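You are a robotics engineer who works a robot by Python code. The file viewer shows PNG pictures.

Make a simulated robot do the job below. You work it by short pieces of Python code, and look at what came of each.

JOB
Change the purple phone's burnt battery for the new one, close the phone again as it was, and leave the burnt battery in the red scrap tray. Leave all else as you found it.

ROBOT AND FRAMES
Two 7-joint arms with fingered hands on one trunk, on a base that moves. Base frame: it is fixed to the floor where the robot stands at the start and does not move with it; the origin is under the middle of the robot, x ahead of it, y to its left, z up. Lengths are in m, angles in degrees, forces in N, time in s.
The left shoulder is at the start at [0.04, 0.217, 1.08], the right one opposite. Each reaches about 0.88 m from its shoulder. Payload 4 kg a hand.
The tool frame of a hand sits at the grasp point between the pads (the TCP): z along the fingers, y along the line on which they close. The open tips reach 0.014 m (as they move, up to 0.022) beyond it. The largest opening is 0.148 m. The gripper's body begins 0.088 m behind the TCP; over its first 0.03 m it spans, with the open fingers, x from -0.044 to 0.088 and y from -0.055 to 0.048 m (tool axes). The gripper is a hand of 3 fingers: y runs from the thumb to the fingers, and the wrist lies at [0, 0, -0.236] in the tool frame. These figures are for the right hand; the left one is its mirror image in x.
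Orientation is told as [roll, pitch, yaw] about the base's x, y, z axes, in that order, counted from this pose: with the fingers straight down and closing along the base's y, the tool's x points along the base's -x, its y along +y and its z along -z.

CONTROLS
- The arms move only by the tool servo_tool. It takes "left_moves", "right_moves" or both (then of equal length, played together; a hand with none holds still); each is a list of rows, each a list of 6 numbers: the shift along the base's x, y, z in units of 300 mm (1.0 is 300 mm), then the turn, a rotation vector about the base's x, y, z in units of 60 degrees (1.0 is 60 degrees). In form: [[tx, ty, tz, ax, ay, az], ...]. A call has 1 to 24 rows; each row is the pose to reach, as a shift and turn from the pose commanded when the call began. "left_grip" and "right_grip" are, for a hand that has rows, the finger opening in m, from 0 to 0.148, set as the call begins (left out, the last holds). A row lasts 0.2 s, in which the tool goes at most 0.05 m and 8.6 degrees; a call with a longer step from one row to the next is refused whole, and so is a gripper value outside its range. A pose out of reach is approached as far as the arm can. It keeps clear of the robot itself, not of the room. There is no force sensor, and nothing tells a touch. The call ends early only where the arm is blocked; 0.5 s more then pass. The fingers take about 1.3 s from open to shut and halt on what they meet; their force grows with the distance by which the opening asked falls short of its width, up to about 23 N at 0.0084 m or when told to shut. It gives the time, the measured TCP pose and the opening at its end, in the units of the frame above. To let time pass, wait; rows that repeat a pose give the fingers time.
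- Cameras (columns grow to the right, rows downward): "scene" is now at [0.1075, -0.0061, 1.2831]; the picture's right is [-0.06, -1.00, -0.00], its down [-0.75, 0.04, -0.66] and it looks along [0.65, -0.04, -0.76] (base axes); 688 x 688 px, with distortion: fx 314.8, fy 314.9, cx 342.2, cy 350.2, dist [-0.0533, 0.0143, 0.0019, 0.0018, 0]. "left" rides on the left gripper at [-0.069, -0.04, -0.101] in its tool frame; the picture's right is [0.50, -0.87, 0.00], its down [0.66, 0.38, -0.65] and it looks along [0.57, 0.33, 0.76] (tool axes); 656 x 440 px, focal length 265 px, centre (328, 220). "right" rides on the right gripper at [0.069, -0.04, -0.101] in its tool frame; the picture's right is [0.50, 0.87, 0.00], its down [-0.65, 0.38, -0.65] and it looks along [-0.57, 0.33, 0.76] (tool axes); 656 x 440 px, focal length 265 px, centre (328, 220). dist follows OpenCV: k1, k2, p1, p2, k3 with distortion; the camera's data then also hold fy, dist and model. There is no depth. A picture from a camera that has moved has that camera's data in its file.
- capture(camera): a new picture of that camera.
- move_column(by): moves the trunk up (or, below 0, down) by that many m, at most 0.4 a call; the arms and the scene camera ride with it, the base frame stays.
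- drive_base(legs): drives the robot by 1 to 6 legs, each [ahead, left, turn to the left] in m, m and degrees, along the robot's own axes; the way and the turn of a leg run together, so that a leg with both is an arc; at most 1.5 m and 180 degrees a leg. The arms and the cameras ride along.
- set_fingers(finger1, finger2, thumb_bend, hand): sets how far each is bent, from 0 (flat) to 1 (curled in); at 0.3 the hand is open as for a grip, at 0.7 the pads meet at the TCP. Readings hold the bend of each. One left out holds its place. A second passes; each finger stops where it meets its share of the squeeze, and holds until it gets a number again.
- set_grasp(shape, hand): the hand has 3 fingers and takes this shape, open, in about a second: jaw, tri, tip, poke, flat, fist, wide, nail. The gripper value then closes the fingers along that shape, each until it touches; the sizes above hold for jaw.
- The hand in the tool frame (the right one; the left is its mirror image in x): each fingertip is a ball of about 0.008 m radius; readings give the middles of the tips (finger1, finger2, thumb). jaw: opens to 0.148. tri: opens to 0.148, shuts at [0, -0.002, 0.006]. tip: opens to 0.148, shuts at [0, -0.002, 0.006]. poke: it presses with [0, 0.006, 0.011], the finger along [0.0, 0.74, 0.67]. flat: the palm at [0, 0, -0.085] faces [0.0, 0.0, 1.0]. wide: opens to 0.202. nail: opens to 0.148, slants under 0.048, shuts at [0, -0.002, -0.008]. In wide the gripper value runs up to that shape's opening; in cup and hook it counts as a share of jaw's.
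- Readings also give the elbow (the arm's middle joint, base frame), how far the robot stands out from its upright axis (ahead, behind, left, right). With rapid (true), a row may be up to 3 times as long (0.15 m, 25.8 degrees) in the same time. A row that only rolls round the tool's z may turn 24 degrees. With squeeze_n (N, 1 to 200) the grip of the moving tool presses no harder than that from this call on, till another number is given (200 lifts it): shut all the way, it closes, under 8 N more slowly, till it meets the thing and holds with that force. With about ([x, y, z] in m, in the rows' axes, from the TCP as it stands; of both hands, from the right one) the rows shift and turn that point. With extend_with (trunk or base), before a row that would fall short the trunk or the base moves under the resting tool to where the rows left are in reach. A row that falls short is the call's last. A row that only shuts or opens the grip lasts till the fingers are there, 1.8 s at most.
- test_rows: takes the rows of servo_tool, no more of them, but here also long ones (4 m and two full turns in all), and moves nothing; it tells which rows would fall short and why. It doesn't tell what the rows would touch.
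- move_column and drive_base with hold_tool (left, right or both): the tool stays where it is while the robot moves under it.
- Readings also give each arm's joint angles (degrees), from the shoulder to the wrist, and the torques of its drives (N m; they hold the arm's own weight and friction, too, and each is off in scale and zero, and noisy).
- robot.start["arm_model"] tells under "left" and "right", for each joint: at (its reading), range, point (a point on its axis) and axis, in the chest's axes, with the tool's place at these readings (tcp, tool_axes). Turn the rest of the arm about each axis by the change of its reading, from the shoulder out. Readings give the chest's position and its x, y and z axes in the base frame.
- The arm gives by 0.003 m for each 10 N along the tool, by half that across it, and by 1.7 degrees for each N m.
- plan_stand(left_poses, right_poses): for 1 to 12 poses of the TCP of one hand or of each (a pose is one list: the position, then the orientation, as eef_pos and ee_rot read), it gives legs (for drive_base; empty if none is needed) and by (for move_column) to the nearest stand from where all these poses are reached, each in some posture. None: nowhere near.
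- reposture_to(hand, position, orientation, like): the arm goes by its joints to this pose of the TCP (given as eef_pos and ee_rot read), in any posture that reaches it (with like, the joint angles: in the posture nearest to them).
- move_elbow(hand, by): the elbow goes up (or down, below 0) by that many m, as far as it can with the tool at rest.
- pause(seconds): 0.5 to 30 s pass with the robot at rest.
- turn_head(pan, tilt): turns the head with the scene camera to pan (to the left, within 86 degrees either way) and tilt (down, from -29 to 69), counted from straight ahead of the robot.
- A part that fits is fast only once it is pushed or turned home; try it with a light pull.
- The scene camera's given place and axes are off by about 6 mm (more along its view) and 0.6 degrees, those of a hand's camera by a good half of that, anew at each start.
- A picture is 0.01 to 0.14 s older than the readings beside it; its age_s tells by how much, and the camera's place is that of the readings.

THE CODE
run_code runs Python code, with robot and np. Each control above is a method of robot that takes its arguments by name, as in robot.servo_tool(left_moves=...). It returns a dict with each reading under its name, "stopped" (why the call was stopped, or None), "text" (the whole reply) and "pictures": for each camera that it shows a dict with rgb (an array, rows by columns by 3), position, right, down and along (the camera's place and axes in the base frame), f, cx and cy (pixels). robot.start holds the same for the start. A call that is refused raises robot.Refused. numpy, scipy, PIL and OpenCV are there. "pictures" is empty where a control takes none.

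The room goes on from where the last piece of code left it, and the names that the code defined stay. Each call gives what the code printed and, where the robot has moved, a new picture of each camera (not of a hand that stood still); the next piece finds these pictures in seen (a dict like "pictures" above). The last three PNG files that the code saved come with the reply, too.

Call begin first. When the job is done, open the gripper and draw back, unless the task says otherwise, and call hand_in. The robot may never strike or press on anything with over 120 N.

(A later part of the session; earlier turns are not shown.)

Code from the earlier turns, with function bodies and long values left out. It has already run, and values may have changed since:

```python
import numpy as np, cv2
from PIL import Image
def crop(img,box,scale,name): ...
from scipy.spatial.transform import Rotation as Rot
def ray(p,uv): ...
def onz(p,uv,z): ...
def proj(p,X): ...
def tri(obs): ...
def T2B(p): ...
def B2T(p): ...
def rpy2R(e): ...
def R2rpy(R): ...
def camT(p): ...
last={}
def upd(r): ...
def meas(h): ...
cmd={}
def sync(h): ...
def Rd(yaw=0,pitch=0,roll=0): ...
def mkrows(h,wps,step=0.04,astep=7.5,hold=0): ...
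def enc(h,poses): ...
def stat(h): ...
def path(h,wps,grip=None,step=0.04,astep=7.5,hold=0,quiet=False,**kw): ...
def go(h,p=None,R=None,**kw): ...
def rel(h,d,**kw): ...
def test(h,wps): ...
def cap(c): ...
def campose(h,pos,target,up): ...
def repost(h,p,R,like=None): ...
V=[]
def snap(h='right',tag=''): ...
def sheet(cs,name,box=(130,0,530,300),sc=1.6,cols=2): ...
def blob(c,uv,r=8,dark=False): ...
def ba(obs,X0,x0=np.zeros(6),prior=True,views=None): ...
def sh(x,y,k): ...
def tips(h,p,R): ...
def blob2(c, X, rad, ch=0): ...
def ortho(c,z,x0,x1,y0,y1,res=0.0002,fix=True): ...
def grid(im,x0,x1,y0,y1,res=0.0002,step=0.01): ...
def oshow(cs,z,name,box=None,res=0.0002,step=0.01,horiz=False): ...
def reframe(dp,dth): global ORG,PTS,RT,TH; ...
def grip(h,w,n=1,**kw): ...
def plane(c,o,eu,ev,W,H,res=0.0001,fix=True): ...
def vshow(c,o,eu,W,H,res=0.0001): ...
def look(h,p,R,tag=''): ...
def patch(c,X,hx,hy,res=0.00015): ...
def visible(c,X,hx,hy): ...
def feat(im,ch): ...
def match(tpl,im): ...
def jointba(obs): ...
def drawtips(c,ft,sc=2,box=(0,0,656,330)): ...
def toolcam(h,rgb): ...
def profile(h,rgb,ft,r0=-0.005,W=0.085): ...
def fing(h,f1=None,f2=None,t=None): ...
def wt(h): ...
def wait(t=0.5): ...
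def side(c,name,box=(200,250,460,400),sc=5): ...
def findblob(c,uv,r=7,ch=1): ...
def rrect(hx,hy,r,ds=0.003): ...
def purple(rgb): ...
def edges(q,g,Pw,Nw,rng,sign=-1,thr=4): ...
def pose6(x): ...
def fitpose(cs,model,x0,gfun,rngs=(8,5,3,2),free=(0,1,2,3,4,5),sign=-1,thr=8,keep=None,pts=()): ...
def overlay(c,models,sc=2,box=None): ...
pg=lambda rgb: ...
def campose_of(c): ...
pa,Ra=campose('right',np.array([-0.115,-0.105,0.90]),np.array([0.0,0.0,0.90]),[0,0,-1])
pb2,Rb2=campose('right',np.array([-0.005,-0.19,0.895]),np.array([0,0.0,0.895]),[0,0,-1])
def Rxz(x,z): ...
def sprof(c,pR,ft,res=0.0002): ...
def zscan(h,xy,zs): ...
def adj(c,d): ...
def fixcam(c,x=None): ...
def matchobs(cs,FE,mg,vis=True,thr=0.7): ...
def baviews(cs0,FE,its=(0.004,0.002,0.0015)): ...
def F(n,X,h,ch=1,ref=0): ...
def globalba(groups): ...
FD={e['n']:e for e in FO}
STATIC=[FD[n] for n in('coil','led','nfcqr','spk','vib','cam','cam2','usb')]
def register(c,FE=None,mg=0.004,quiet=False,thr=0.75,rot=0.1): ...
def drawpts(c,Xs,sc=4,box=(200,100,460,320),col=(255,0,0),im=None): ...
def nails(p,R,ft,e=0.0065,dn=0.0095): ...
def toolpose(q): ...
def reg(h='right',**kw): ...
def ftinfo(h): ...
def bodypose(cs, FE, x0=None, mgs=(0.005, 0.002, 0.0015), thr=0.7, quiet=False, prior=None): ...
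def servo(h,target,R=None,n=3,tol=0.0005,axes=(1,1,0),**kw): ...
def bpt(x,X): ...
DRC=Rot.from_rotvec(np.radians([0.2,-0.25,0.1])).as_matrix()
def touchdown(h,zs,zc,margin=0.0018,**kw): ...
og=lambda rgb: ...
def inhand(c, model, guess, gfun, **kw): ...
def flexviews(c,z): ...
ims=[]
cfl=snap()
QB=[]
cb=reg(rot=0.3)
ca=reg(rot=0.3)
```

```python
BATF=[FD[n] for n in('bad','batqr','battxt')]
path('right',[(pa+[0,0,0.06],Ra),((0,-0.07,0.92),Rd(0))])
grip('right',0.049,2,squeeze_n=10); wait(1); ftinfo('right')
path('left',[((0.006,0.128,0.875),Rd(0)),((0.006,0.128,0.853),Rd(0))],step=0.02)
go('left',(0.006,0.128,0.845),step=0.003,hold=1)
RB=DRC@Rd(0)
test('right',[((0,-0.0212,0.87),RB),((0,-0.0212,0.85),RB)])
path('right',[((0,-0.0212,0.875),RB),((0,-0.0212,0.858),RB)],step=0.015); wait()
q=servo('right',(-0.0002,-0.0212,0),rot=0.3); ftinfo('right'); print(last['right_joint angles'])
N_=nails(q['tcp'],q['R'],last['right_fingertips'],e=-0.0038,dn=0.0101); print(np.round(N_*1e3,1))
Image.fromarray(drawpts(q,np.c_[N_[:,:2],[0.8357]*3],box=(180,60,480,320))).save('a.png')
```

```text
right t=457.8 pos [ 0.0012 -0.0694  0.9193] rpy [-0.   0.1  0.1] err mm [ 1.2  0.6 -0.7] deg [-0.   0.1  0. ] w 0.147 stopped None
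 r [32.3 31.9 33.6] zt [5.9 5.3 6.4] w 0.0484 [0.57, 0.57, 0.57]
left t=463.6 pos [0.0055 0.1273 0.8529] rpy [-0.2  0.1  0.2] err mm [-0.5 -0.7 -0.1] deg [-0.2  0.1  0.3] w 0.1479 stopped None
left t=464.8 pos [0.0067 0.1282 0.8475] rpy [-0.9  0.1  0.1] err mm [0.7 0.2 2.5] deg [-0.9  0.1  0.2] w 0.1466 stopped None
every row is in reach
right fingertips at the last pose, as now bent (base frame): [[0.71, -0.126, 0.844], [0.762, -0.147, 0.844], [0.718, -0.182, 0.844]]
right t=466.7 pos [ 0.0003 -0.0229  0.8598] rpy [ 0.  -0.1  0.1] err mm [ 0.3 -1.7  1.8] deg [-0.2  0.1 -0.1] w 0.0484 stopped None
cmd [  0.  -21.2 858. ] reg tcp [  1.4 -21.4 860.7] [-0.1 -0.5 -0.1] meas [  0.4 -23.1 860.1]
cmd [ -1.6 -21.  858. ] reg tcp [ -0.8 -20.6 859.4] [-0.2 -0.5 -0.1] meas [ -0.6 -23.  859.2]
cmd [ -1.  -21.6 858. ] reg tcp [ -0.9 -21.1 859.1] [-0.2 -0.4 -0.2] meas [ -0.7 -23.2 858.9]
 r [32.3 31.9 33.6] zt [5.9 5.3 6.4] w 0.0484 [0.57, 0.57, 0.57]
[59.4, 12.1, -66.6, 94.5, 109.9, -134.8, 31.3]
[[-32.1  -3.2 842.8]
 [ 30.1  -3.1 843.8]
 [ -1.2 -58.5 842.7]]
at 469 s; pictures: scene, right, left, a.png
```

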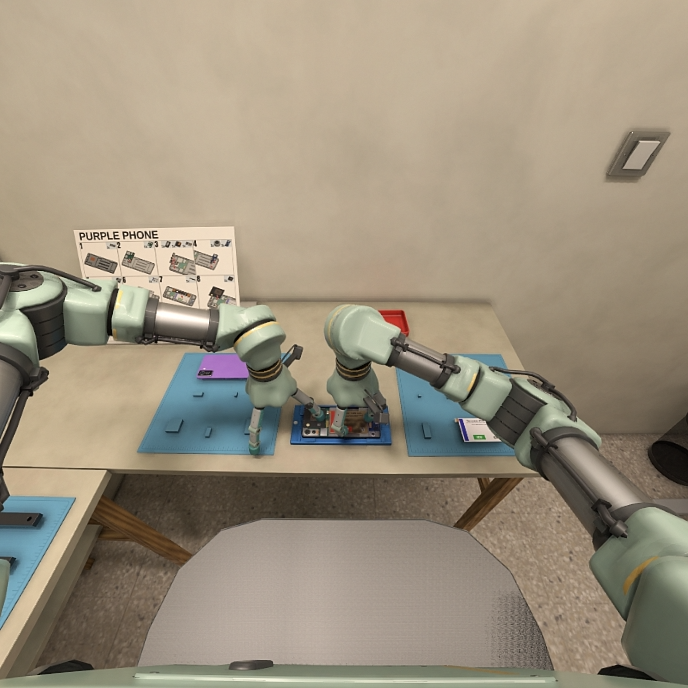

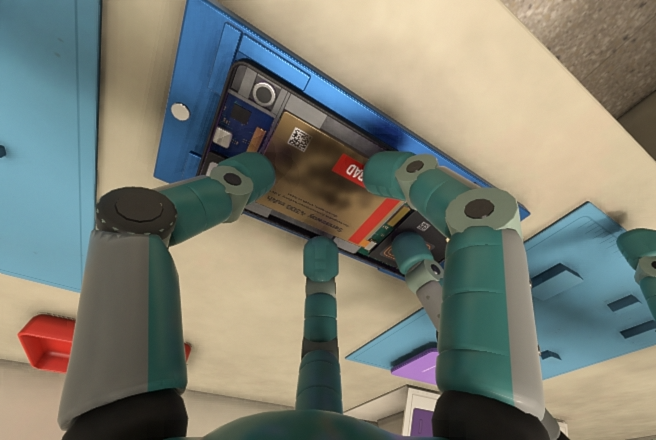

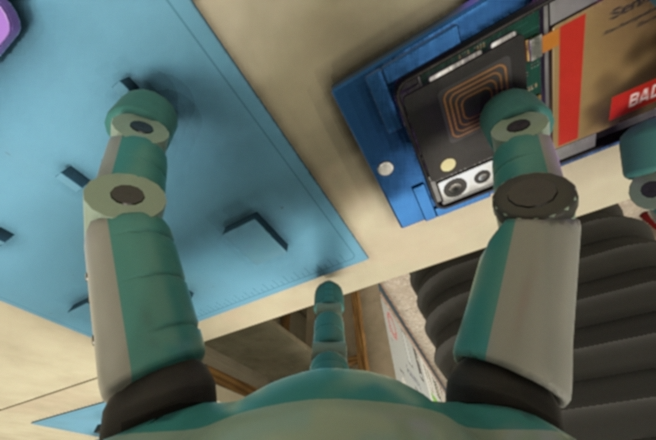

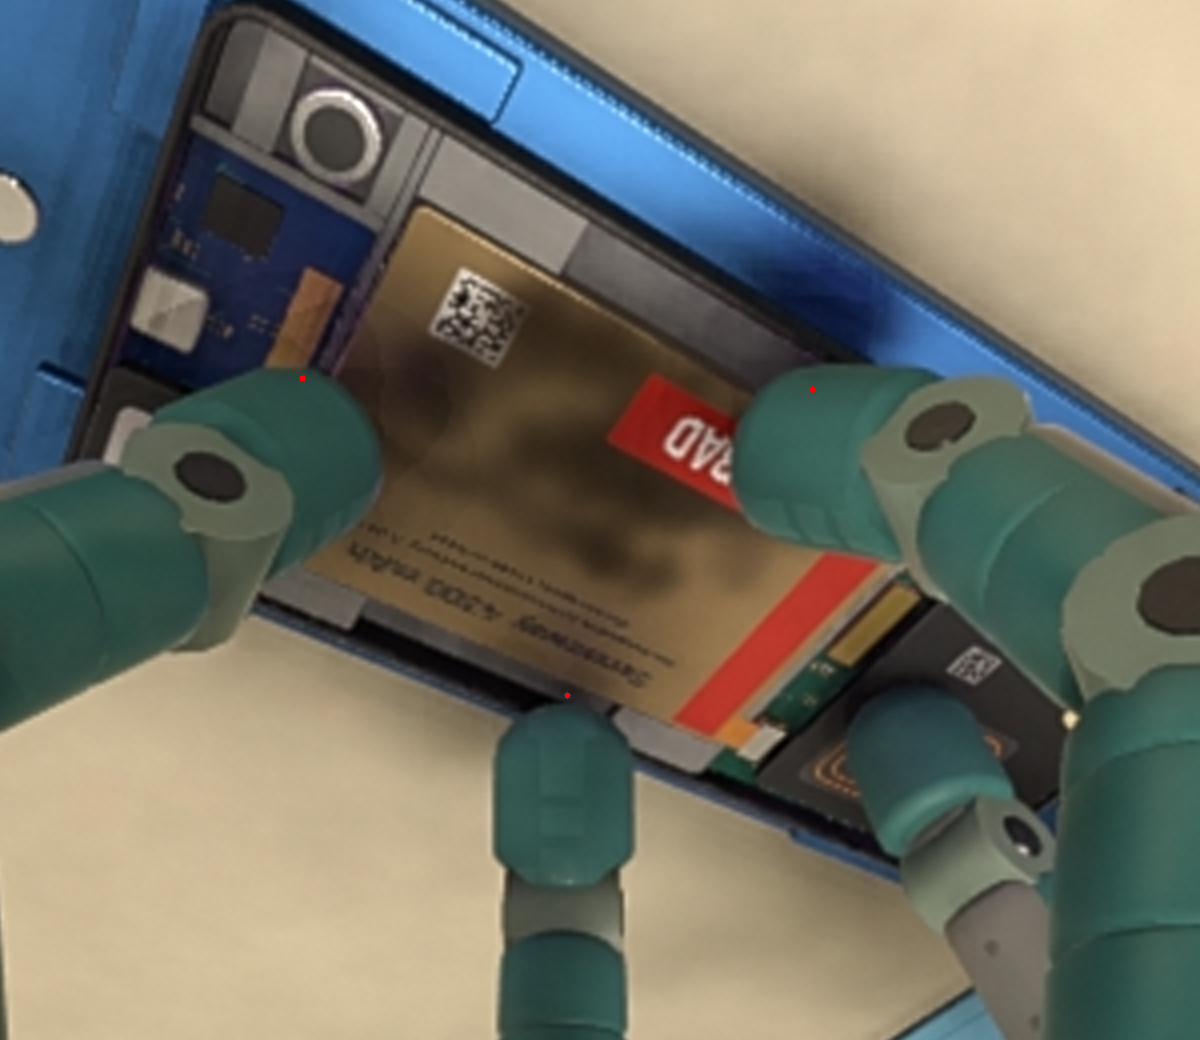

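```python
SB=STATIC+BATF
go('right',cmd['right'][0]+[0,0,-0.004],quiet=True,hold=1)
q=servo('right',(-0.0002,-0.0212,0),rot=0.3,FE=SB,tol=0.0004)
q=touchdown('right',(0.852,0.851,0.850,0.849,0.848,0.847),0.853,margin=0.003,rot=0.3,FE=SB); ftinfo('right')
print(np.round(nails(q['tcp'],q['R'],last['right_fingertips'],e=-0.0038,dn=0.0101)*1e3,1))
crop(q['rgb'],(180,60,480,320),4,'a.png')
```

```text
cmd [ -0.4 -21.7 854. ] reg tcp [ -1.1 -20.5 854.3] [-0.2 -0.3 -0.3] meas [ -1.3 -21.6 853.5]
cmd [  0.5 -22.5 854. ] reg tcp [ -0.2 -20.6 855. ] [-0.3 -0.4 -0.2] meas [  0.1 -22.6 854.4]
cmd [  0.6 -23.  854. ] reg tcp [  0.9 -21.2 854.7] [-0.3 -0.3 -0.2] meas [  0.8 -22.8 854.1]
cmd [ -0.5 -23.  852. ] reg tcp [ -0.3 -20.9 853. ] [-0.3 -0.4 -0.2] meas [ -0.  -22.1 851.4]
cmd [ -0.5 -23.  851. ] reg tcp [ -0.3 -21.2 852.4] [-0.3 -0.4 -0.2] meas [ -0.2 -23.4 852.4]
cmd [ -0.5 -23.  850. ] reg tcp [  0.4 -21.5 852.2] [-0.3 -0.2 -0.2] meas [  0.8 -23.7 851.5]
cmd [ -0.5 -23.  849. ] reg tcp [  0.4 -21.6 852.1] [-0.2 -0.3 -0.2] meas [  0.8 -23.8 851.4]
 r [32.3 31.9 33.6] zt [5.9 5.3 6.4] w 0.0495 [0.57, 0.57, 0.57]
[[-30.9  -3.7 835.9]
 [ 31.3  -3.7 836.8]
 [ -0.  -59.1 835.7]]
at 473 s; pictures: scene, right, a.png
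```

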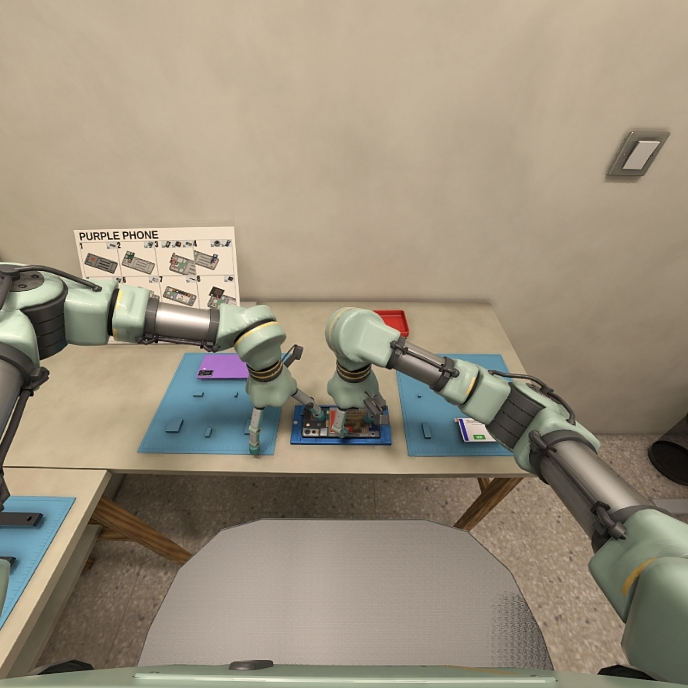

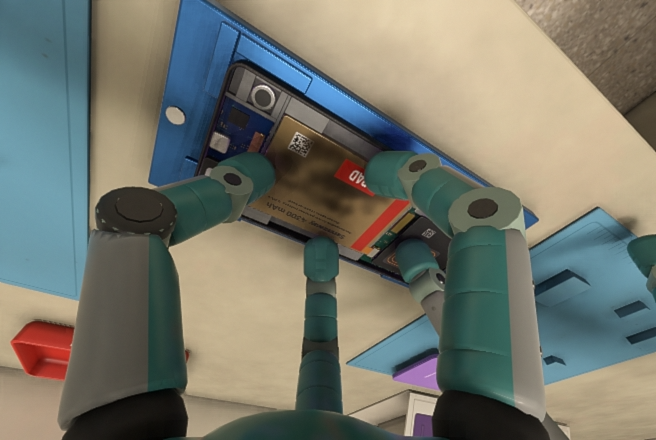

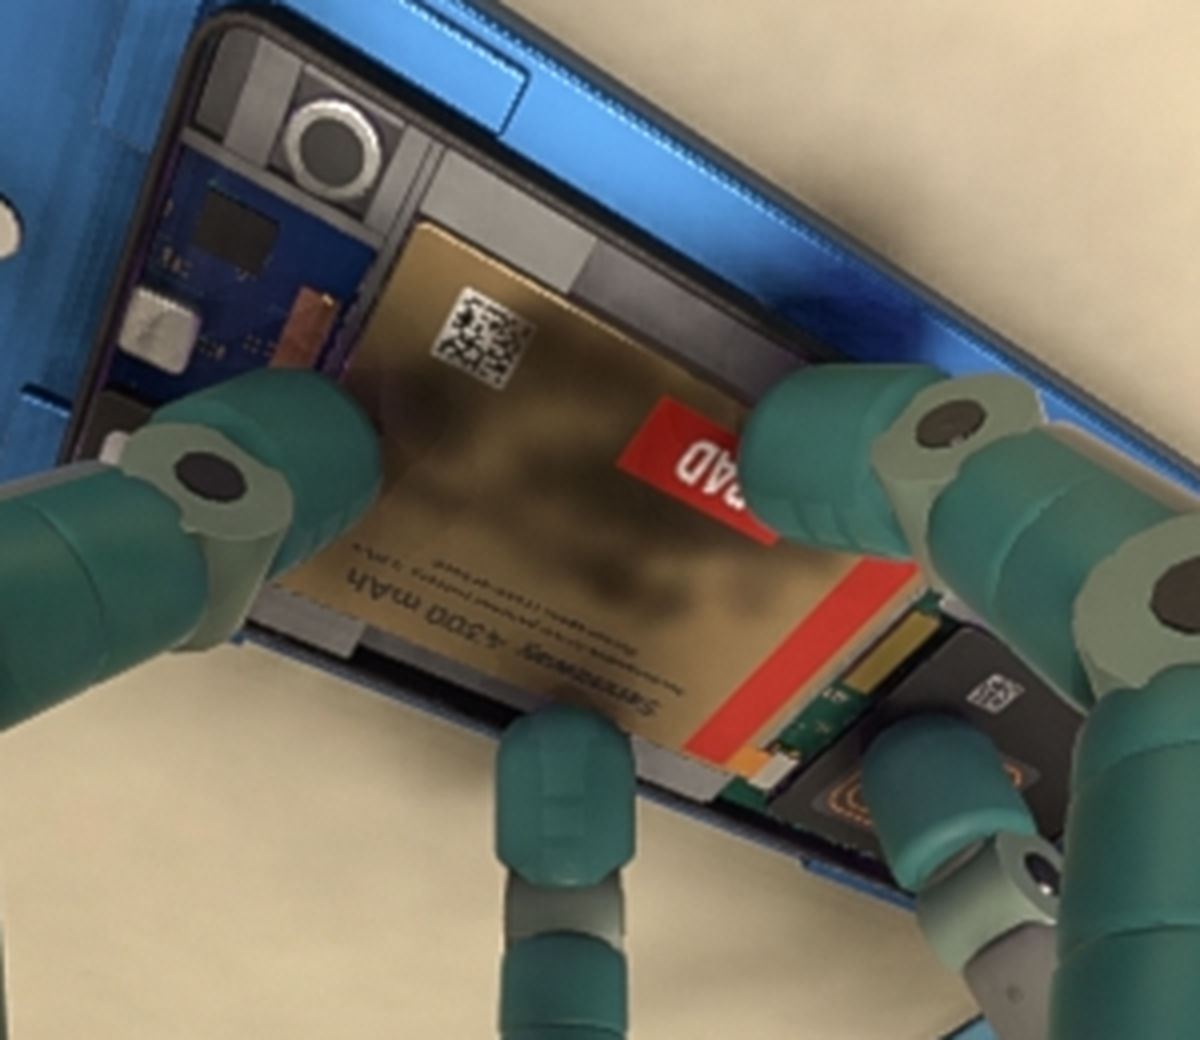

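```python
def tryin(w,x,y):
    p=cmd['right'][0]; go('right',(p[0],p[1],0.8545),quiet=True,step=0.004)
    if w is not None: grip('right',w,2); wait(0.7)
    ftinfo('right')
    q=servo('right',(x,y,0),rot=0.3,FE=SB,tol=0.0004); q0=q
    q=touchdown('right',(0.851,0.850,0.849,0.848,0.847,0.846),0.853,margin=0.0028,rot=0.3,FE=SB); ftinfo('right')
    print(np.round(nails(q['tcp'],q['R'],last['right_fingertips'],e=-0.0035,dn=0.0103)*1e3,1))
    d=np.abs(q['rgb'].astype(int)-q0['rgb']).sum(2)
    Image.fromarray(np.clip(d*2,0,255).astype(np.uint8)[100:440,60:600]).resize((1080,680)).save('d.png')
    return q
q=tryin(0.053,-0.0005,-0.0212)
```

```text
r [34.9 34.5 35.4] zt [6.6 7.  6.5] w 0.0513 [0.55, 0.55, 0.56]
cmd [ -0.5 -23.  854.5] reg tcp [  0.2 -21.5 855.9] [-0.3 -0.3 -0.2] meas [  0.6 -22.4 855.3]
cmd [ -1.2 -22.8 854.5] reg tcp [ -0.9 -20.8 855.5] [-0.2 -0.4 -0.2] meas [  0.4 -22.7 854.3]
cmd [ -1.2 -22.8 851. ] reg tcp [ -0.7 -21.5 852.3] [-0.2 -0.5 -0.2] meas [ -1.2 -23.4 851.4]
cmd [ -1.2 -22.8 850. ] reg tcp [ -0.6 -21.8 851.6] [-0.2 -0.6 -0.2] meas [ -1.  -23.7 850.9]
cmd [ -1.2 -22.8 849. ] reg tcp [ -0.5 -22.1 851.9] [-0.2 -0.7 -0.2] meas [ -0.9 -24.  850.7]
 r [35.4 33.9 35.4] zt [6.  5.6 6.5] w 0.0529 [0.55, 0.56, 0.56]
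[[-33.2  -1.4 835.1]
 [ 32.2  -3.7 836.3]
 [ -0.8 -61.  835.2]]
at 479 s; pictures: scene, right, d.png
```

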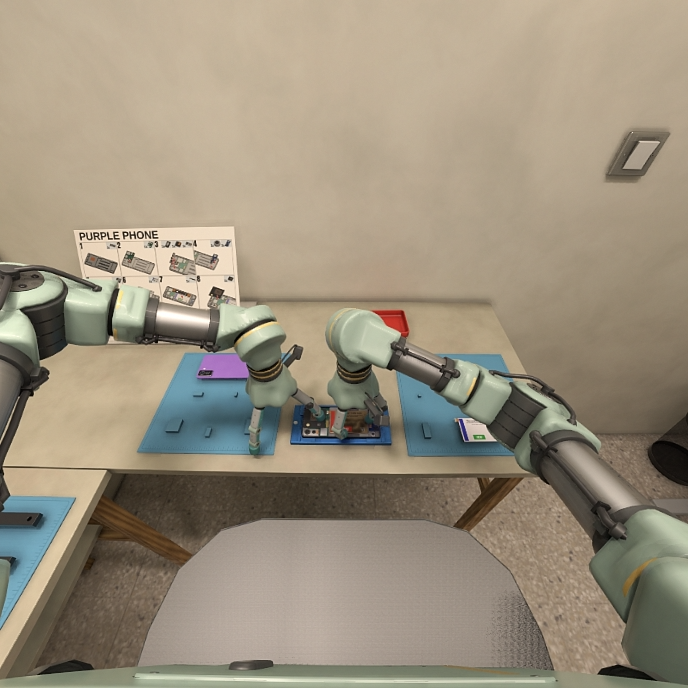

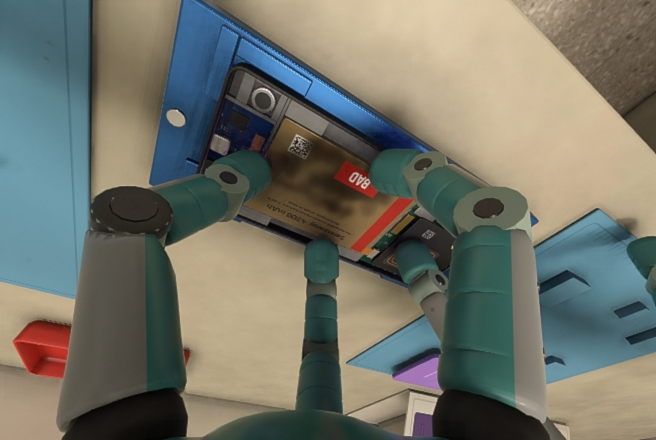

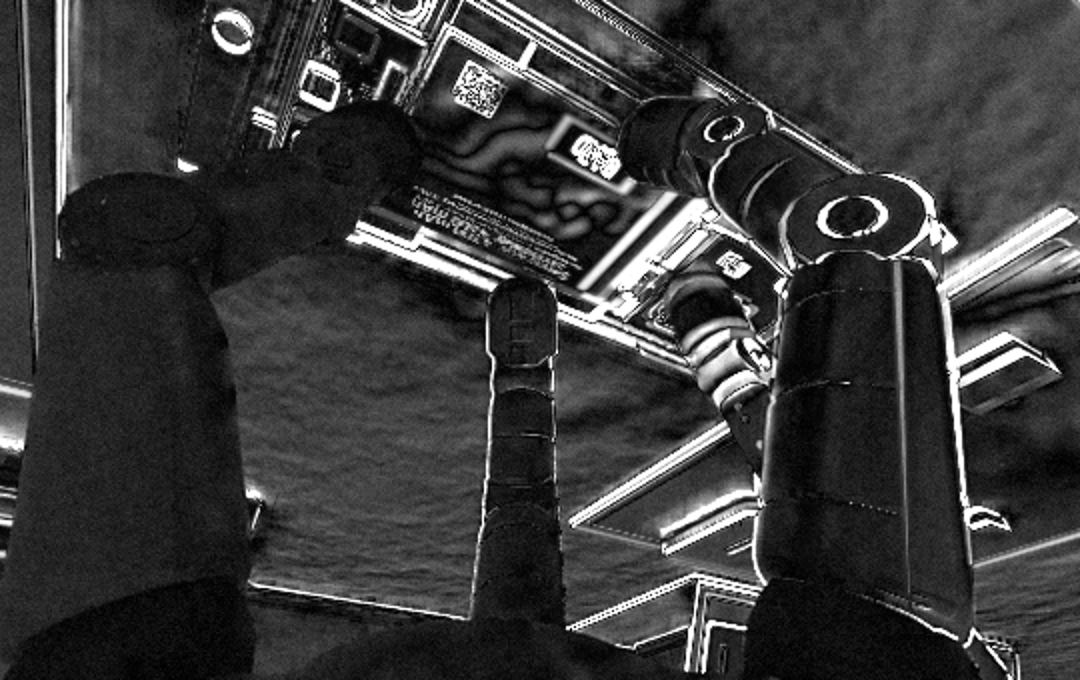

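```python
def fshift(a,b):
    out=[]
    for (u0,v0,u1,v1) in((440,250,560,400),(295,300,350,400),(60,250,200,400)):
        A=cv2.Sobel(a['rgb'][v0:v1,u0:u1,1].astype(np.float32),-1,1,0); B=cv2.Sobel(b['rgb'][v0:v1,u0:u1,1].astype(np.float32),-1,1,0)
        d,s_=match(A[5:-5,6:-6],B); out.append(np.round(d[0],2) if d is not None else None)
    return out
def tryin(w,x,y,zs=(0.851,0.850,0.849,0.848,0.847,0.846)):
    p=cmd['right'][0]; go('right',(p[0],p[1],0.8545),quiet=True,step=0.004)
    if w is not None: grip('right',w,2); wait(0.7)
    q=servo('right',(x,y,0),rot=0.3,FE=SB,tol=0.0004); q0=q; ftinfo('right')
    q=touchdown('right',zs,0.853,margin=0.0032,rot=0.3,FE=SB); ftinfo('right')
    print('>>> w',w,'tcp',np.round(q['tcp']*1e3,1),'shift f1,f2,th',fshift(q0,q))
    return q
q=tryin(0.046,-0.0002,-0.0225)
q=tryin(0.042,-0.0002,-0.0245)
```

```text
cmd [ -1.2 -22.8 854.5] reg tcp [ -1.5 -22.  854.7] [-0.3 -0.3 -0.3] meas [ -0.7 -22.9 854.6]
cmd [  0.  -23.3 854.5] reg tcp [ -0.5 -22.3 855.3] [-0.2 -0.3 -0.2] meas [ -0.3 -24.4 855.1]
 r [29.5 31.4 30.9] zt [5.  5.9 6.7] w 0.0465 [0.58, 0.58, 0.57]
cmd [  0.  -23.3 851. ] reg tcp [ -0.4 -20.9 852.1] [-0.3 -0.3 -0.3] meas [ -0.3 -22.5 851.1]
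cmd [  0.  -23.3 850. ] reg tcp [ -0.  -20.8 851.9] [-0.2 -0.3 -0.2] meas [  0.1 -22.4 851. ]
cmd [  0.  -23.3 849. ] reg tcp [  0.  -20.8 851.9] [-0.2 -0.3 -0.2] meas [  0.2 -22.3 850.9]
cmd [  0.  -23.3 848. ] reg tcp [  0.  -20.8 851.9] [-0.1 -0.2 -0.2] meas [  0.2 -22.3 850.9]
 r [30.8 31.4 30.9] zt [6.2 5.9 6.7] w 0.0466 [0.58, 0.58, 0.57]
>>> w 0.046 tcp [  0.  -20.8 851.9] shift f1,f2,th [np.float32(-0.8), np.float32(0.02), np.float32(-0.18)]
cmd [  0.  -23.3 854.5] reg tcp [ -0.7 -22.7 854.5] [-0.2 -0.4 -0.3] meas [ -0.3 -23.7 853.4]
cmd [  0.5 -25.1 854.5] reg tcp [  0.1 -24.  855.3] [-0.3 -0.2 -0.2] meas [  0.1 -25.9 854.8]
cmd [  0.2 -25.6 854.5] reg tcp [  0.2 -24.5 855.1] [-0.3 -0.2 -0.2] meas [  1.1 -25.1 854.7]
 r [29.  28.  29.2] zt [6.  6.3 6.1] w 0.042 [0.59, 0.59, 0.58]
cmd [ -0.3 -25.6 851. ] reg tcp [  0.1 -24.7 852.2] [-0.2 -0.4 -0.3] meas [  0.2 -26.4 850.9]
cmd [ -0.3 -25.6 850. ] reg tcp [ -0.3 -24.2 852.2] [-0.2 -0.2 -0.3] meas [ -0.1 -26.1 852.6]
cmd [ -0.3 -25.6 849. ] reg tcp [ -0.3 -24.1 852.2] [-0.1 -0.1 -0.3] meas [ -0.1 -26.1 852.5]
cmd [ -0.3 -25.6 848. ] reg tcp [  0.9 -23.9 851.7] [-0.1 -0.3 -0.3] meas [  1.7 -25.6 851.6]
 r [29.7 29.1 29.8] zt [4.9 5.5 5.6] w 0.0435 [0.59, 0.59, 0.59]
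>>> w 0.042 tcp [  0.9 -23.9 851.7] shift f1,f2,th [np.float32(1.82), np.float32(-0.15), np.float32(0.17)]
at 493 s; pictures: scene, right
```

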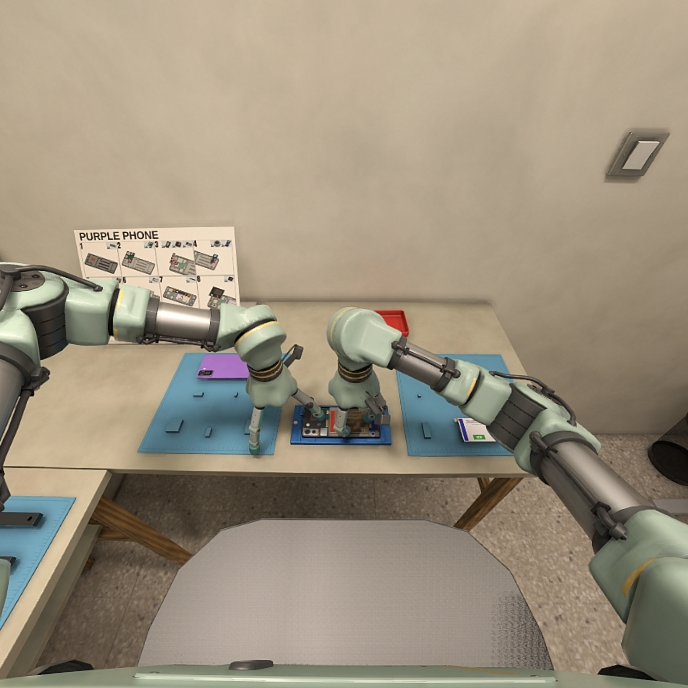

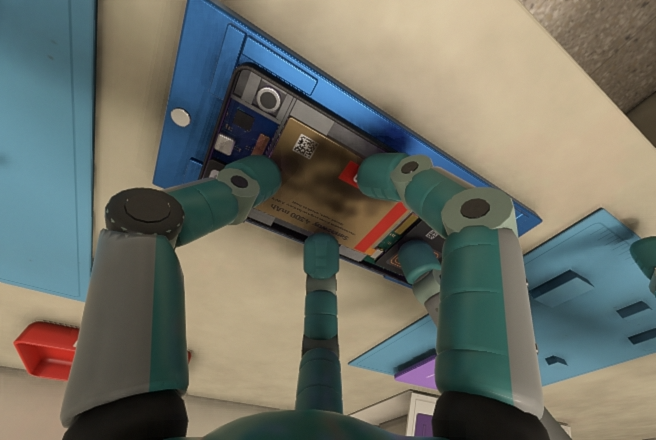

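```python
import io,contextlib
def silent(f,*a,**k):
    with contextlib.redirect_stdout(io.StringIO()): return f(*a,**k)
def probe(x,y,zhi,zlo,k,FE=None):
    go('right',(cmd['right'][0][0],cmd['right'][0][1],zhi),step=0.01,quiet=True)
    go('right',(x,y,zhi),step=0.01,quiet=True,hold=1)
    z=zhi-0.002
    while z>zlo:
        go('right',(x,y,z),step=0.003,quiet=True,hold=1); q=silent(reg,rot=0.3,FE=FE or SB)
        if q['tcp'][2]-z>0.0022: break
        z-=0.001
    t=tips('right',q['tcp'],q['R'])[k]; print('cmdz %.1f tcp'%(z*1e3),np.round(q['tcp']*1e3,1),'ball',np.round(t*1e3,1),np.round(R2rpy(q['R']),1)); V.pop(); return q['tcp'],t
go('right',(0,-0.024,0.862),step=0.004,quiet=True); grip('right',0.048,2); wait(0.7); ftinfo('right')
go('right',(-0.05,-0.03,0.862),quiet=True)
PR=[probe(x,-0.03,0.8545,0.842,1) for x in np.arange(-0.050,-0.0665,-0.0015)]
```

```text
r [32.6 30.6 31.5] zt [5.7 6.3 5.9] w 0.0459 [0.57, 0.57, 0.57]
cmdz 848.5 tcp [-49.2 -29.6 851. ] ball [-22.3 -13.7 845.5] [ 0.2 -0.6 -0.1]
cmdz 847.5 tcp [-50.9 -28.8 850.4] ball [-24.4 -13.  844.2] [ 0.3 -1.  -0.2]
cmdz 847.5 tcp [-52.8 -28.3 850.4] ball [-24.7 -13.4 845.5] [ 0.3 -0.9 -0.1]
cmdz 848.5 tcp [-55.  -28.1 850.9] ball [-28.9 -12.6 845.7] [ 0.2 -0.8 -0. ]
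cmdz 847.5 tcp [-54.9 -28.1 850.8] ball [-27.3 -12.1 845.7] [ 0.3 -1.  -0. ]
cmdz 846.5 tcp [-57.8 -28.3 848.9] ball [-30.9 -13.5 844.1] [ 0.1 -0.7 -0. ]
cmdz 846.5 tcp [-59.2 -29.4 848.8] ball [-31.5 -14.6 843.3] [ 0.2 -0.7 -0.1]
cmdz 848.5 tcp [-60.2 -28.8 851.5] ball [-33.3 -13.5 846.1] [ 0.3 -1.  -0.2]
cmdz 848.5 tcp [-60.5 -27.5 851.3] ball [-34.5 -12.9 846.6] [ 0.3 -0.9 -0.2]
cmdz 848.5 tcp [-63.4 -28.6 851.6] ball [-36.4 -14.2 846.3] [ 0.3 -0.8 -0.1]
cmdz 849.5 tcp [-65.2 -27.6 851.7] ball [-37.  -12.7 846.5] [ 0.2 -0.8 -0.3]
at 554 s; pictures: scene, right
```

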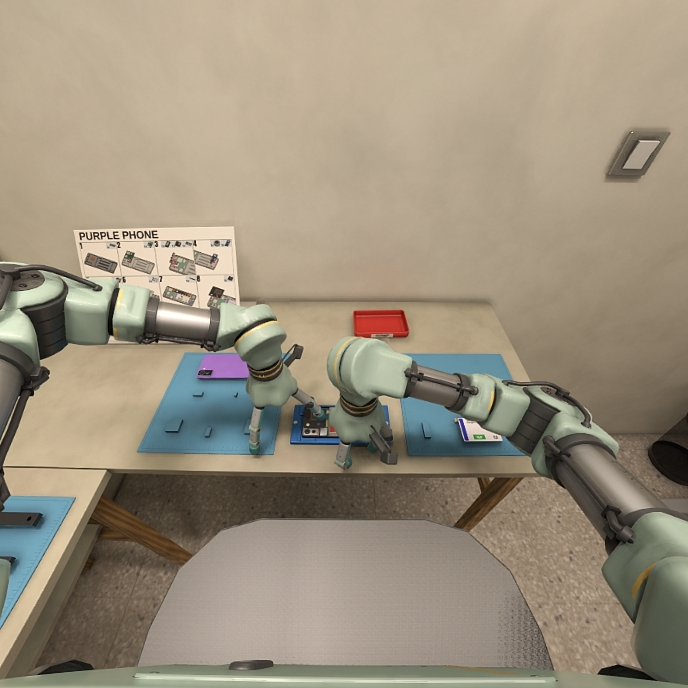

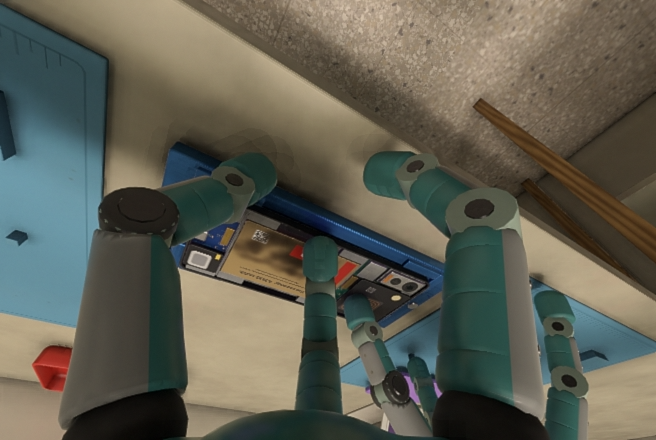

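```python
go('right',(cmd['right'][0][0],-0.03,0.862),step=0.005,quiet=True); grip('right',0.057,2); wait(0.7)
go('right',(-0.0005,-0.0225,0.862),quiet=True)
q=tryin(None,-0.0003,-0.0215)
print(np.round(tips('right',q['tcp'],q['R'])*1e3,1))
```

```text
cmd [ -0.5 -22.5 854.5] reg tcp [ -1.1 -21.8 854.2] [-0.2 -0.4 -0.2] meas [ -0.1 -23.5 853.4]
cmd [  0.3 -22.2 854.5] reg tcp [ -1.1 -21.3 854.9] [-0.2 -0.4 -0.2] meas [ -1.  -23.7 854. ]
cmd [  1.1 -22.4 854.5] reg tcp [ -0.1 -20.6 854.6] [-0.2 -0.4 -0.2] meas [  0.6 -22.3 853.8]
 r [36.4 36.5 36.7] zt [6.3 6.4 5.7] w 0.0563 [0.55, 0.55, 0.55]
cmd [  0.9 -23.3 851. ] reg tcp [  0.1 -21.6 851.2] [-0.2 -0.5 -0.1] meas [  0.9 -24.  850.5]
cmd [  0.9 -23.3 850. ] reg tcp [  0.1 -21.2 850.6] [-0.2 -0.4 -0.2] meas [  0.2 -22.7 850.5]
cmd [  0.9 -23.3 849. ] reg tcp [  0.1 -21.5 850.4] [-0.1 -0.5 -0.2] meas [  0.1 -23.  850.4]
cmd [  0.9 -23.3 848. ] reg tcp [  0.3 -21.1 849.8] [-0.1 -0.6 -0.2] meas [  0.4 -23.4 848.1]
cmd [  0.9 -23.3 847. ] reg tcp [  0.2 -21.3 850.2] [ 0.  -0.4 -0.2] meas [  0.4 -23.6 848.6]
cmd [  0.9 -23.3 846. ] reg tcp [  0.3 -21.4 850.2] [-0.  -0.5 -0.2] meas [  0.4 -23.7 848.5]
 r [35.4 35.  36.5] zt [5.3 6.  6.3] w 0.0555 [0.55, 0.55, 0.55]
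>>> w None tcp [  0.3 -21.4 850.2] shift f1,f2,th [np.float32(0.29), np.float32(0.9), np.float32(0.8)]
[[-30.1  -3.4 844.6]
 [ 30.2  -3.2 844.5]
 [  0.2 -57.9 843.9]]
at 564 s; pictures: scene, right
```

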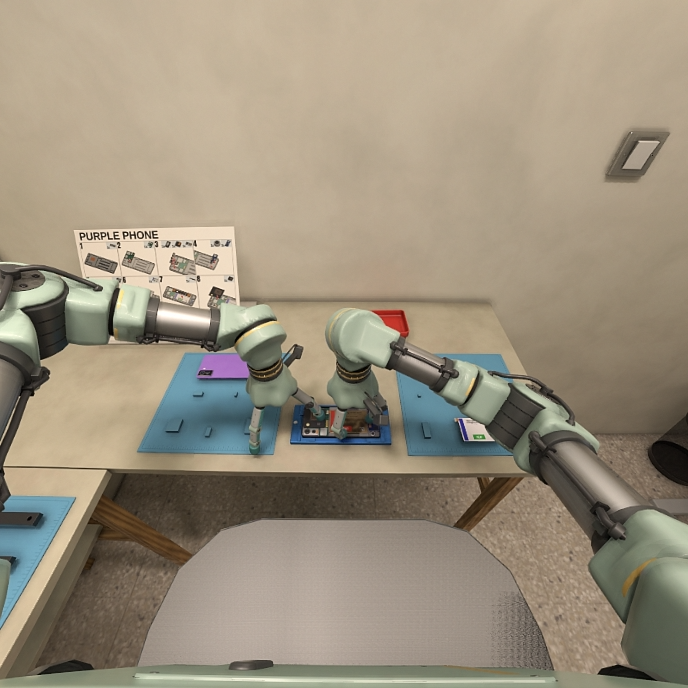

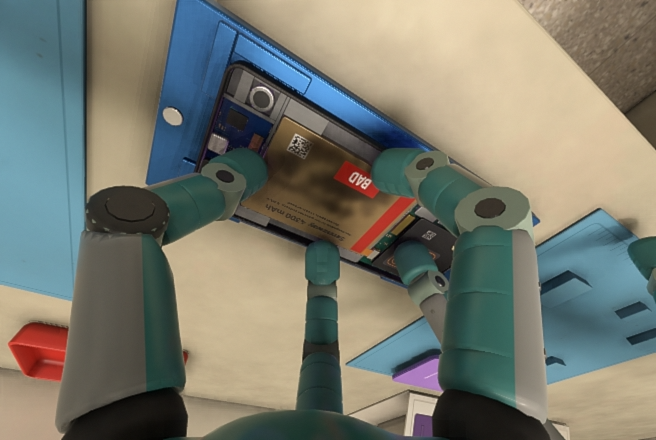

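```python
p=cmd['right'][0].copy()
go('right',(p[0],p[1],0.8478),quiet=True,hold=1)
grip('right',0.0,2,squeeze_n=7); wait(0.7); q=reg(rot=0.3); ftinfo('right'); print(np.round(tips('right',q['tcp'],q['R'])*1e3,1))
xb=bodypose([q],BATF,prior=[.005]*3+[.03]*3)
ims=[]
for z in(0.850,0.8515,0.853):
    go('right',(p[0],p[1],z),step=0.003,quiet=True,hold=1); q=reg(rot=0.3); ftinfo('right'); xb=bodypose([q],BATF,x0=xb,prior=[.005]*3+[.03]*3); ims.append(cv2.resize(q['rgb'][20:320,160:520],None,fx=1.25,fy=1.25,interpolation=cv2.INTER_CUBIC))
    if last['right_grip_width']<0.045: break
Image.fromarray(np.hstack(ims)).save('a.png')
```

```text
cmd [  0.9 -23.3 847.8] reg tcp [  0.1 -20.6 850.7] [-0.1 -0.2 -0.3] meas [  1.1 -23.  850.2]
 r [34.2 34.1 32.3] zt [5.9 6.2 6.1] w 0.0503 [0.55, 0.56, 0.56]
[[-29.7  -3.8 844.6]
 [ 30.5  -5.2 844.6]
 [ -0.5 -52.9 844.7]]
body mm [-0.03 -0.06  0.4 ] deg [0.53 0.17 0.04] n 3 rms 0.01
cmd [  0.9 -23.3 850. ] reg tcp [  0.2 -20.6 850.8] [-0.2 -0.1 -0.3] meas [  1.4 -23.1 850.3]
 r [34.2 34.1 32.3] zt [5.9 6.2 6.1] w 0.0503 [0.55, 0.56, 0.56]
body mm [-0.03 -0.04  0.4 ] deg [0.52 0.2  0.07] n 3 rms 0.0
cmd [  0.9 -23.3 851.5] reg tcp [  0.1 -20.9 850.8] [-0.1 -0.2 -0.3] meas [  1.3 -23.4 850.4]
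 r [34.2 34.1 32.3] zt [5.9 6.2 6.1] w 0.0504 [0.55, 0.56, 0.57]
body mm [-0.   -0.04  0.35] deg [0.56 0.2  0.07] n 3 rms 0.0
cmd [  0.9 -23.3 853. ] reg tcp [  0.  -21.1 850.9] [ 0.1 -0.2 -0.3] meas [  0.5 -21.6 850.3]
 r [34.2 34.1 32.3] zt [5.9 6.2 6.1] w 0.0504 [0.55, 0.56, 0.57]
body mm [ 0.05 -0.01  0.25] deg [0.57 0.23 0.07] n 3 rms 0.0
at 568 s; pictures: scene, right, a.png
```

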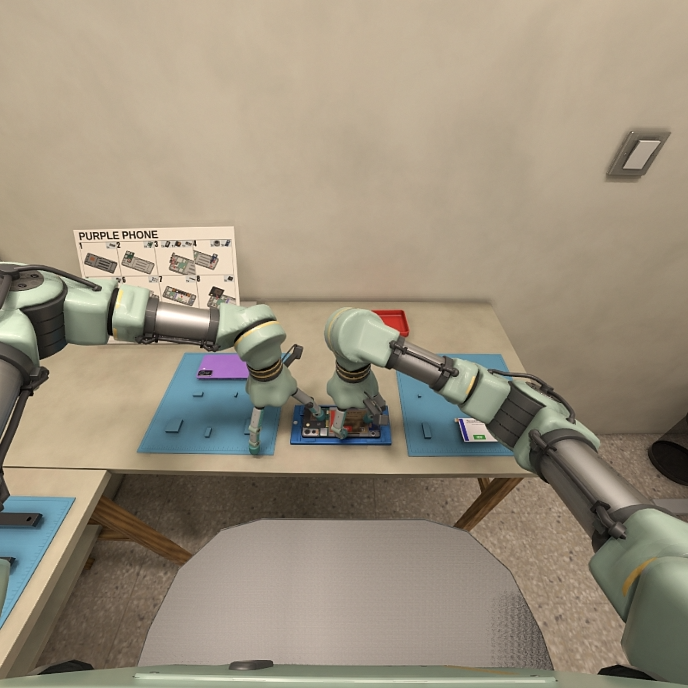

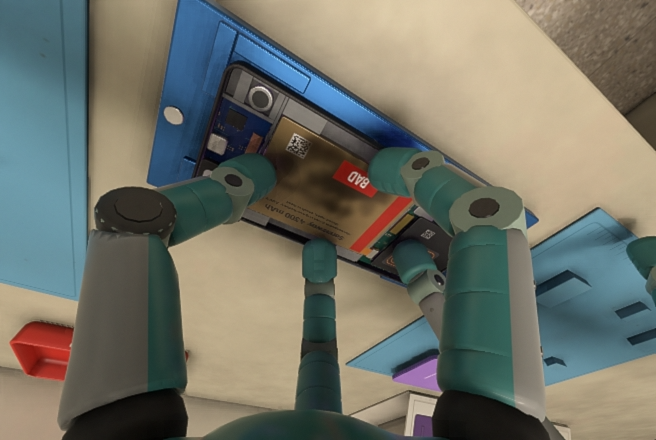

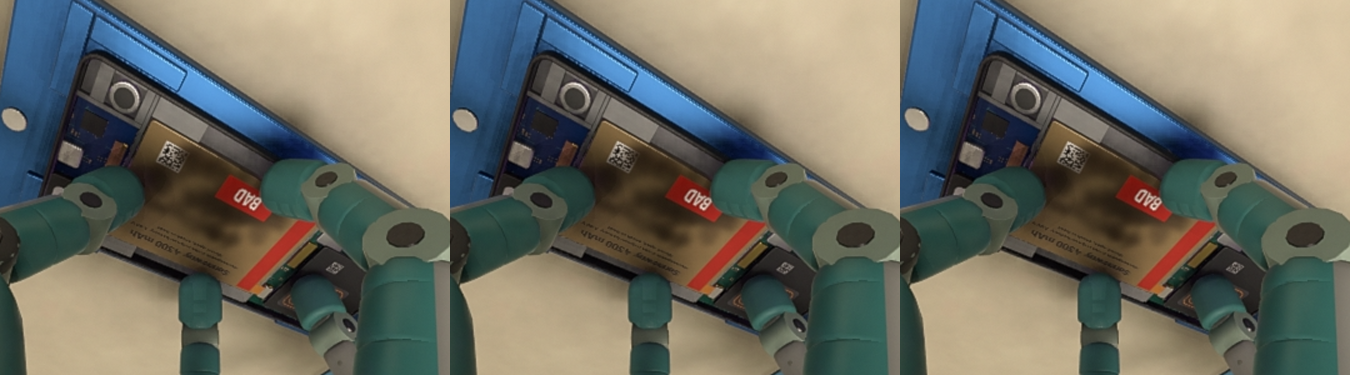

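```python
go('left',(0.006,0.128,0.8435),hold=1)
grip('right',0.0,2,squeeze_n=11); ftinfo('right')
ims=[]
for z in(0.854,0.855,0.856):
    go('right',(p[0],p[1],z),step=0.003,quiet=True,hold=1); q=reg(rot=0.3); ftinfo('right'); xb=bodypose([q],BATF,x0=xb,prior=[.005]*3+[.03]*3); ims.append(cv2.resize(q['rgb'][20:320,160:520],None,fx=1.25,fy=1.25,interpolation=cv2.INTER_CUBIC))
    if last['right_grip_width']<0.045 or xb[2]>0.001 or meas('right')[0][2]-q['tcp'][2]>0.0015: break
Image.fromarray(np.hstack(ims)).save('a.png')
```

```text
left t=568.6 pos [0.0063 0.1284 0.8475] rpy [-1.4  0.   0.1] err mm [0.3 0.4 4. ] deg [-1.4 -0.   0.1] w 0.1478 stopped None
 r [34.2 33.3 32.3] zt [6.2 5.6 6.1] w 0.0495 [0.56, 0.56, 0.57]
cmd [  0.9 -23.3 854. ] reg tcp [ -0.  -22.1 851.6] [ 0.2  0.  -0.5] meas [  0.8 -23.8 852.6]
 r [34.2 33.3 31.2] zt [6.2 5.6 6.1] w 0.0489 [0.56, 0.56, 0.57]
body mm [0.03 0.05 0.39] deg [ 0.52  0.5  -0.03] n 3 rms 0.0
cmd [  0.9 -23.3 855. ] reg tcp [ -0.1 -22.4 852. ] [ 0.5  0.2 -0.6] meas [  1.2 -23.8 853.2]
 r [33.1 33.3 31.2] zt [6.6 5.6 6.1] w 0.0487 [0.56, 0.56, 0.57]
body mm [-0.02  0.06  0.48] deg [ 0.34  0.7  -0.15] n 3 rms 0.0
cmd [  0.9 -23.3 856. ] reg tcp [  0.6 -21.9 856.2] [ 0.2 -0.2 -0. ] meas [  1.4 -22.9 857. ]
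 r [20.1 19.5 22.1] zt [5.  5.  5.4] w 0.0293 [0.64, 0.64, 0.62]
body mm [-0.26 -0.22  0.34] deg [ 0.35  0.69 -0.16] n 1 rms 0.0
at 573 s; pictures: scene, right, a.png
```

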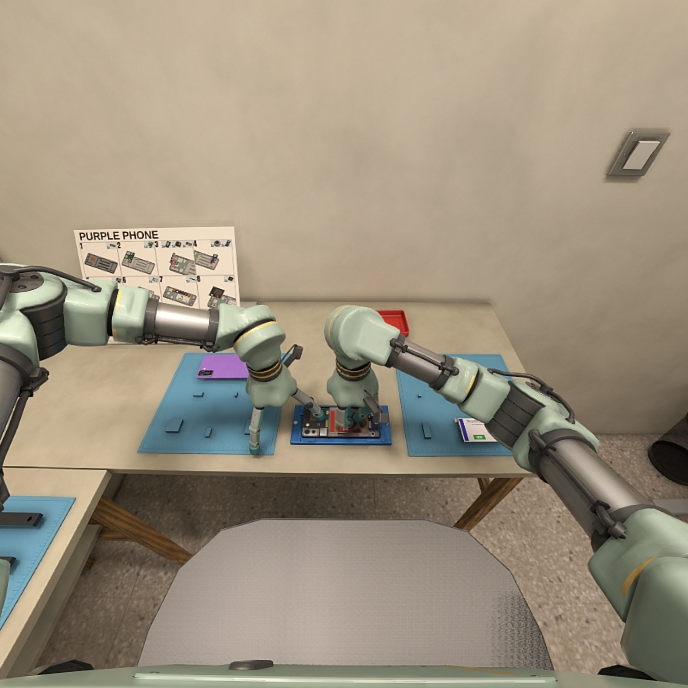

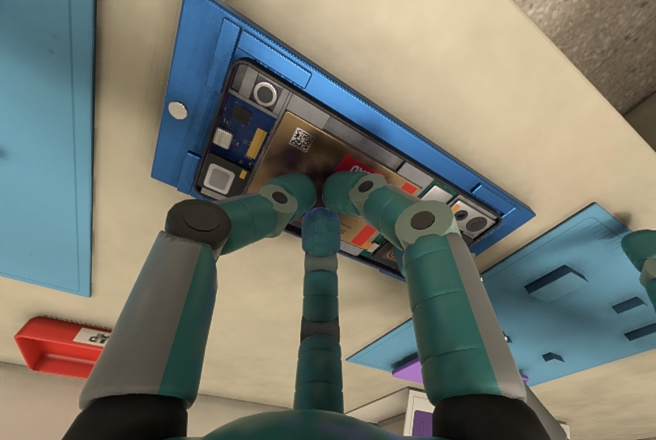

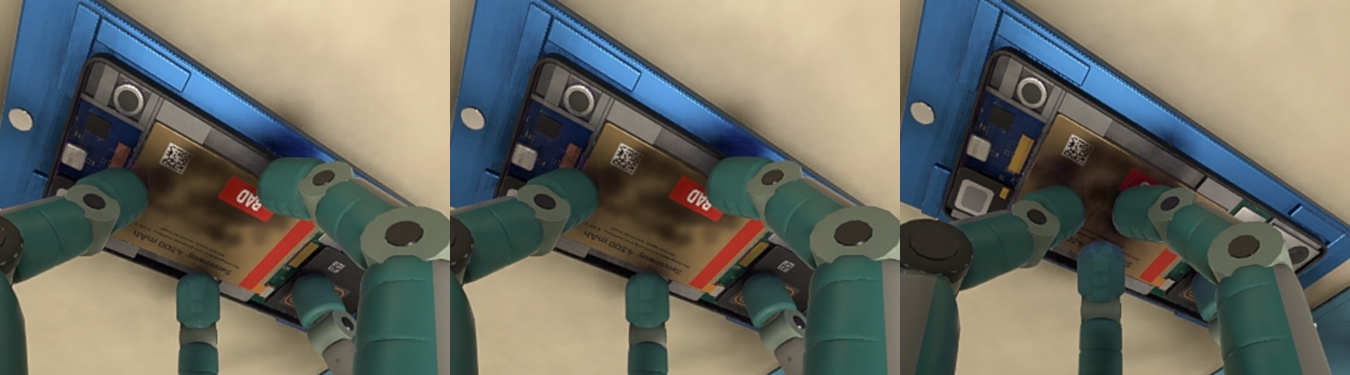

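```python
grip('right',0.057,2); wait(0.7)
RB2=Rot.from_rotvec(np.radians([-1.2,0.4,0.2])).as_matrix()@RB
go('right',(p[0],p[1],0.855),RB2,quiet=True,hold=1)
q=tryin(None,-0.0001,-0.0225,zs=(0.850,0.849,0.848,0.847,0.846,0.845))
print(np.round(tips('right',q['tcp'],q['R'])*1e3,1))
p=cmd['right'][0].copy()
for n in(7,16):
    grip('right',0.0,1,squeeze_n=n); q=reg(rot=0.3,FE=SB); ftinfo('right'); print(np.round(tips('right',q['tcp'],q['R'])*1e3,1))
```

```text
cmd [  0.9 -23.3 854.5] reg tcp [  0.6 -21.5 854.7] [-1.4  0.1 -0.4] meas [  1.9 -22.6 853.9]
cmd [  0.2 -24.4 854.5] reg tcp [  0.6 -22.5 854.4] [-1.5  0.1 -0.4] meas [  1.8 -22.8 853.8]
cmd [ -0.5 -24.4 854.5] reg tcp [  0.4 -22.8 855.2] [-1.5  0.1 -0.4] meas [  1.7 -24.3 853.1]
 r [35.4 36.4 35.7] zt [5.5 6.4 6.4] w 0.0568 [0.55, 0.55, 0.55]
cmd [ -1.1 -24.1 850. ] reg tcp [ -0.5 -21.9 850.6] [-1.3  0.1 -0.3] meas [ -0.1 -23.  850.8]
cmd [ -1.1 -24.1 849. ] reg tcp [ -0.5 -21.8 850.6] [-1.2  0.2 -0.2] meas [ -0.1 -22.9 850.8]
cmd [ -1.1 -24.1 848. ] reg tcp [ -0.9 -21.7 850.4] [-1.   0.  -0.2] meas [ -0.6 -22.8 850.6]
cmd [ -1.1 -24.1 847. ] reg tcp [ -0.3 -22.  850.2] [-1.   0.1 -0.2] meas [ -0.  -23.1 850.4]
 r [35.8 36.4 35.7] zt [4.5 6.4 6.4] w 0.0569 [0.55, 0.55, 0.55]
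>>> w None tcp [ -0.3 -22.  850.2] shift f1,f2,th [np.float32(0.08), np.float32(0.22), np.float32(-0.02)]
[[-31.3  -4.1 845.4]
 [ 31.1  -3.7 843.4]
 [ -0.3 -57.8 844.5]]
cmd [ -1.1 -24.1 847. ] reg tcp [ -0.9 -21.3 850.4] [-1.1  0.  -0.4] meas [ -0.8 -22.3 849.7]
 r [34.3 35.5 32.7] zt [5.8 5.5 6.7] w 0.0517 [0.56, 0.55, 0.57]
[[-30.6  -4.3 844.3]
 [ 30.2  -4.3 844.6]
 [ -1.4 -54.1 844.3]]
cmd [ -1.1 -24.1 847. ] reg tcp [ -0.8 -21.4 850.4] [-0.9  0.  -0.3] meas [ -0.8 -22.3 849.7]
 r [34.3 35.5 30.6] zt [5.8 5.5 6.1] w 0.051 [0.56, 0.55, 0.57]
[[-30.5  -4.4 844.3]
 [ 30.3  -4.4 844.6]
 [ -1.9 -52.1 844.8]]
at 582 s; pictures: scene, right
```

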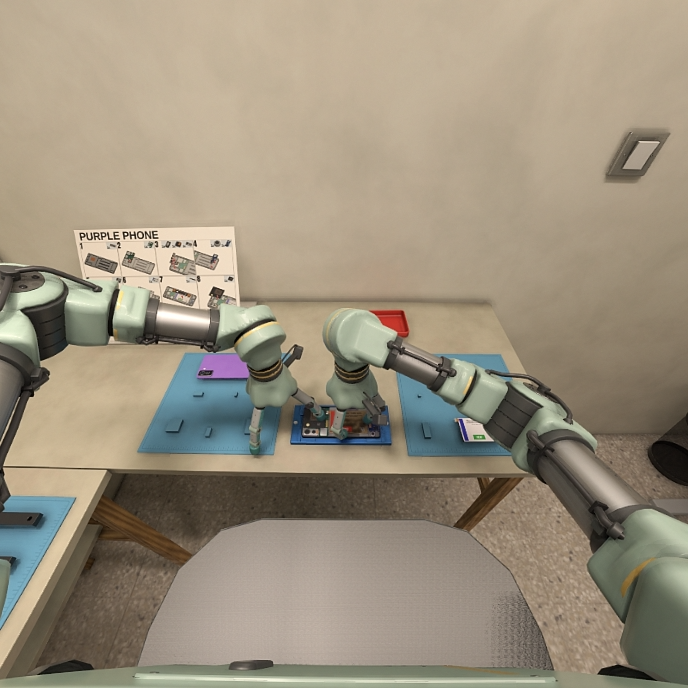

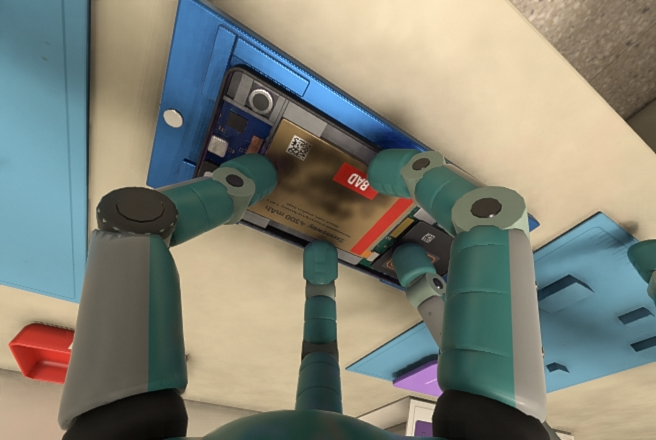

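```python
go('right',(p[0],p[1],0.861),step=0.005,hold=1); q=reg(rot=0.3); ftinfo('right')
crop(q['rgb'],(160,20,520,320),3,'a.png')
```

```text
right t=583.6 pos [ 0.0003 -0.0231  0.8597] rpy [-0.9  0.3  0. ] err mm [ 1.3  1.  -1.3] deg [ 0.1  0.1 -0.3] w 0.0485 stopped None
cmd [ -1.1 -24.1 861. ] reg tcp [  0.2 -21.4 861.1] [-1.1  0.  -0.2] meas [  0.3 -23.1 859.7]
 r [33.  33.8 25.9] zt [5.3 5.7 4.2] w 0.0485 [0.57, 0.56, 0.58]
at 584 s; pictures: scene, right, a.png
```

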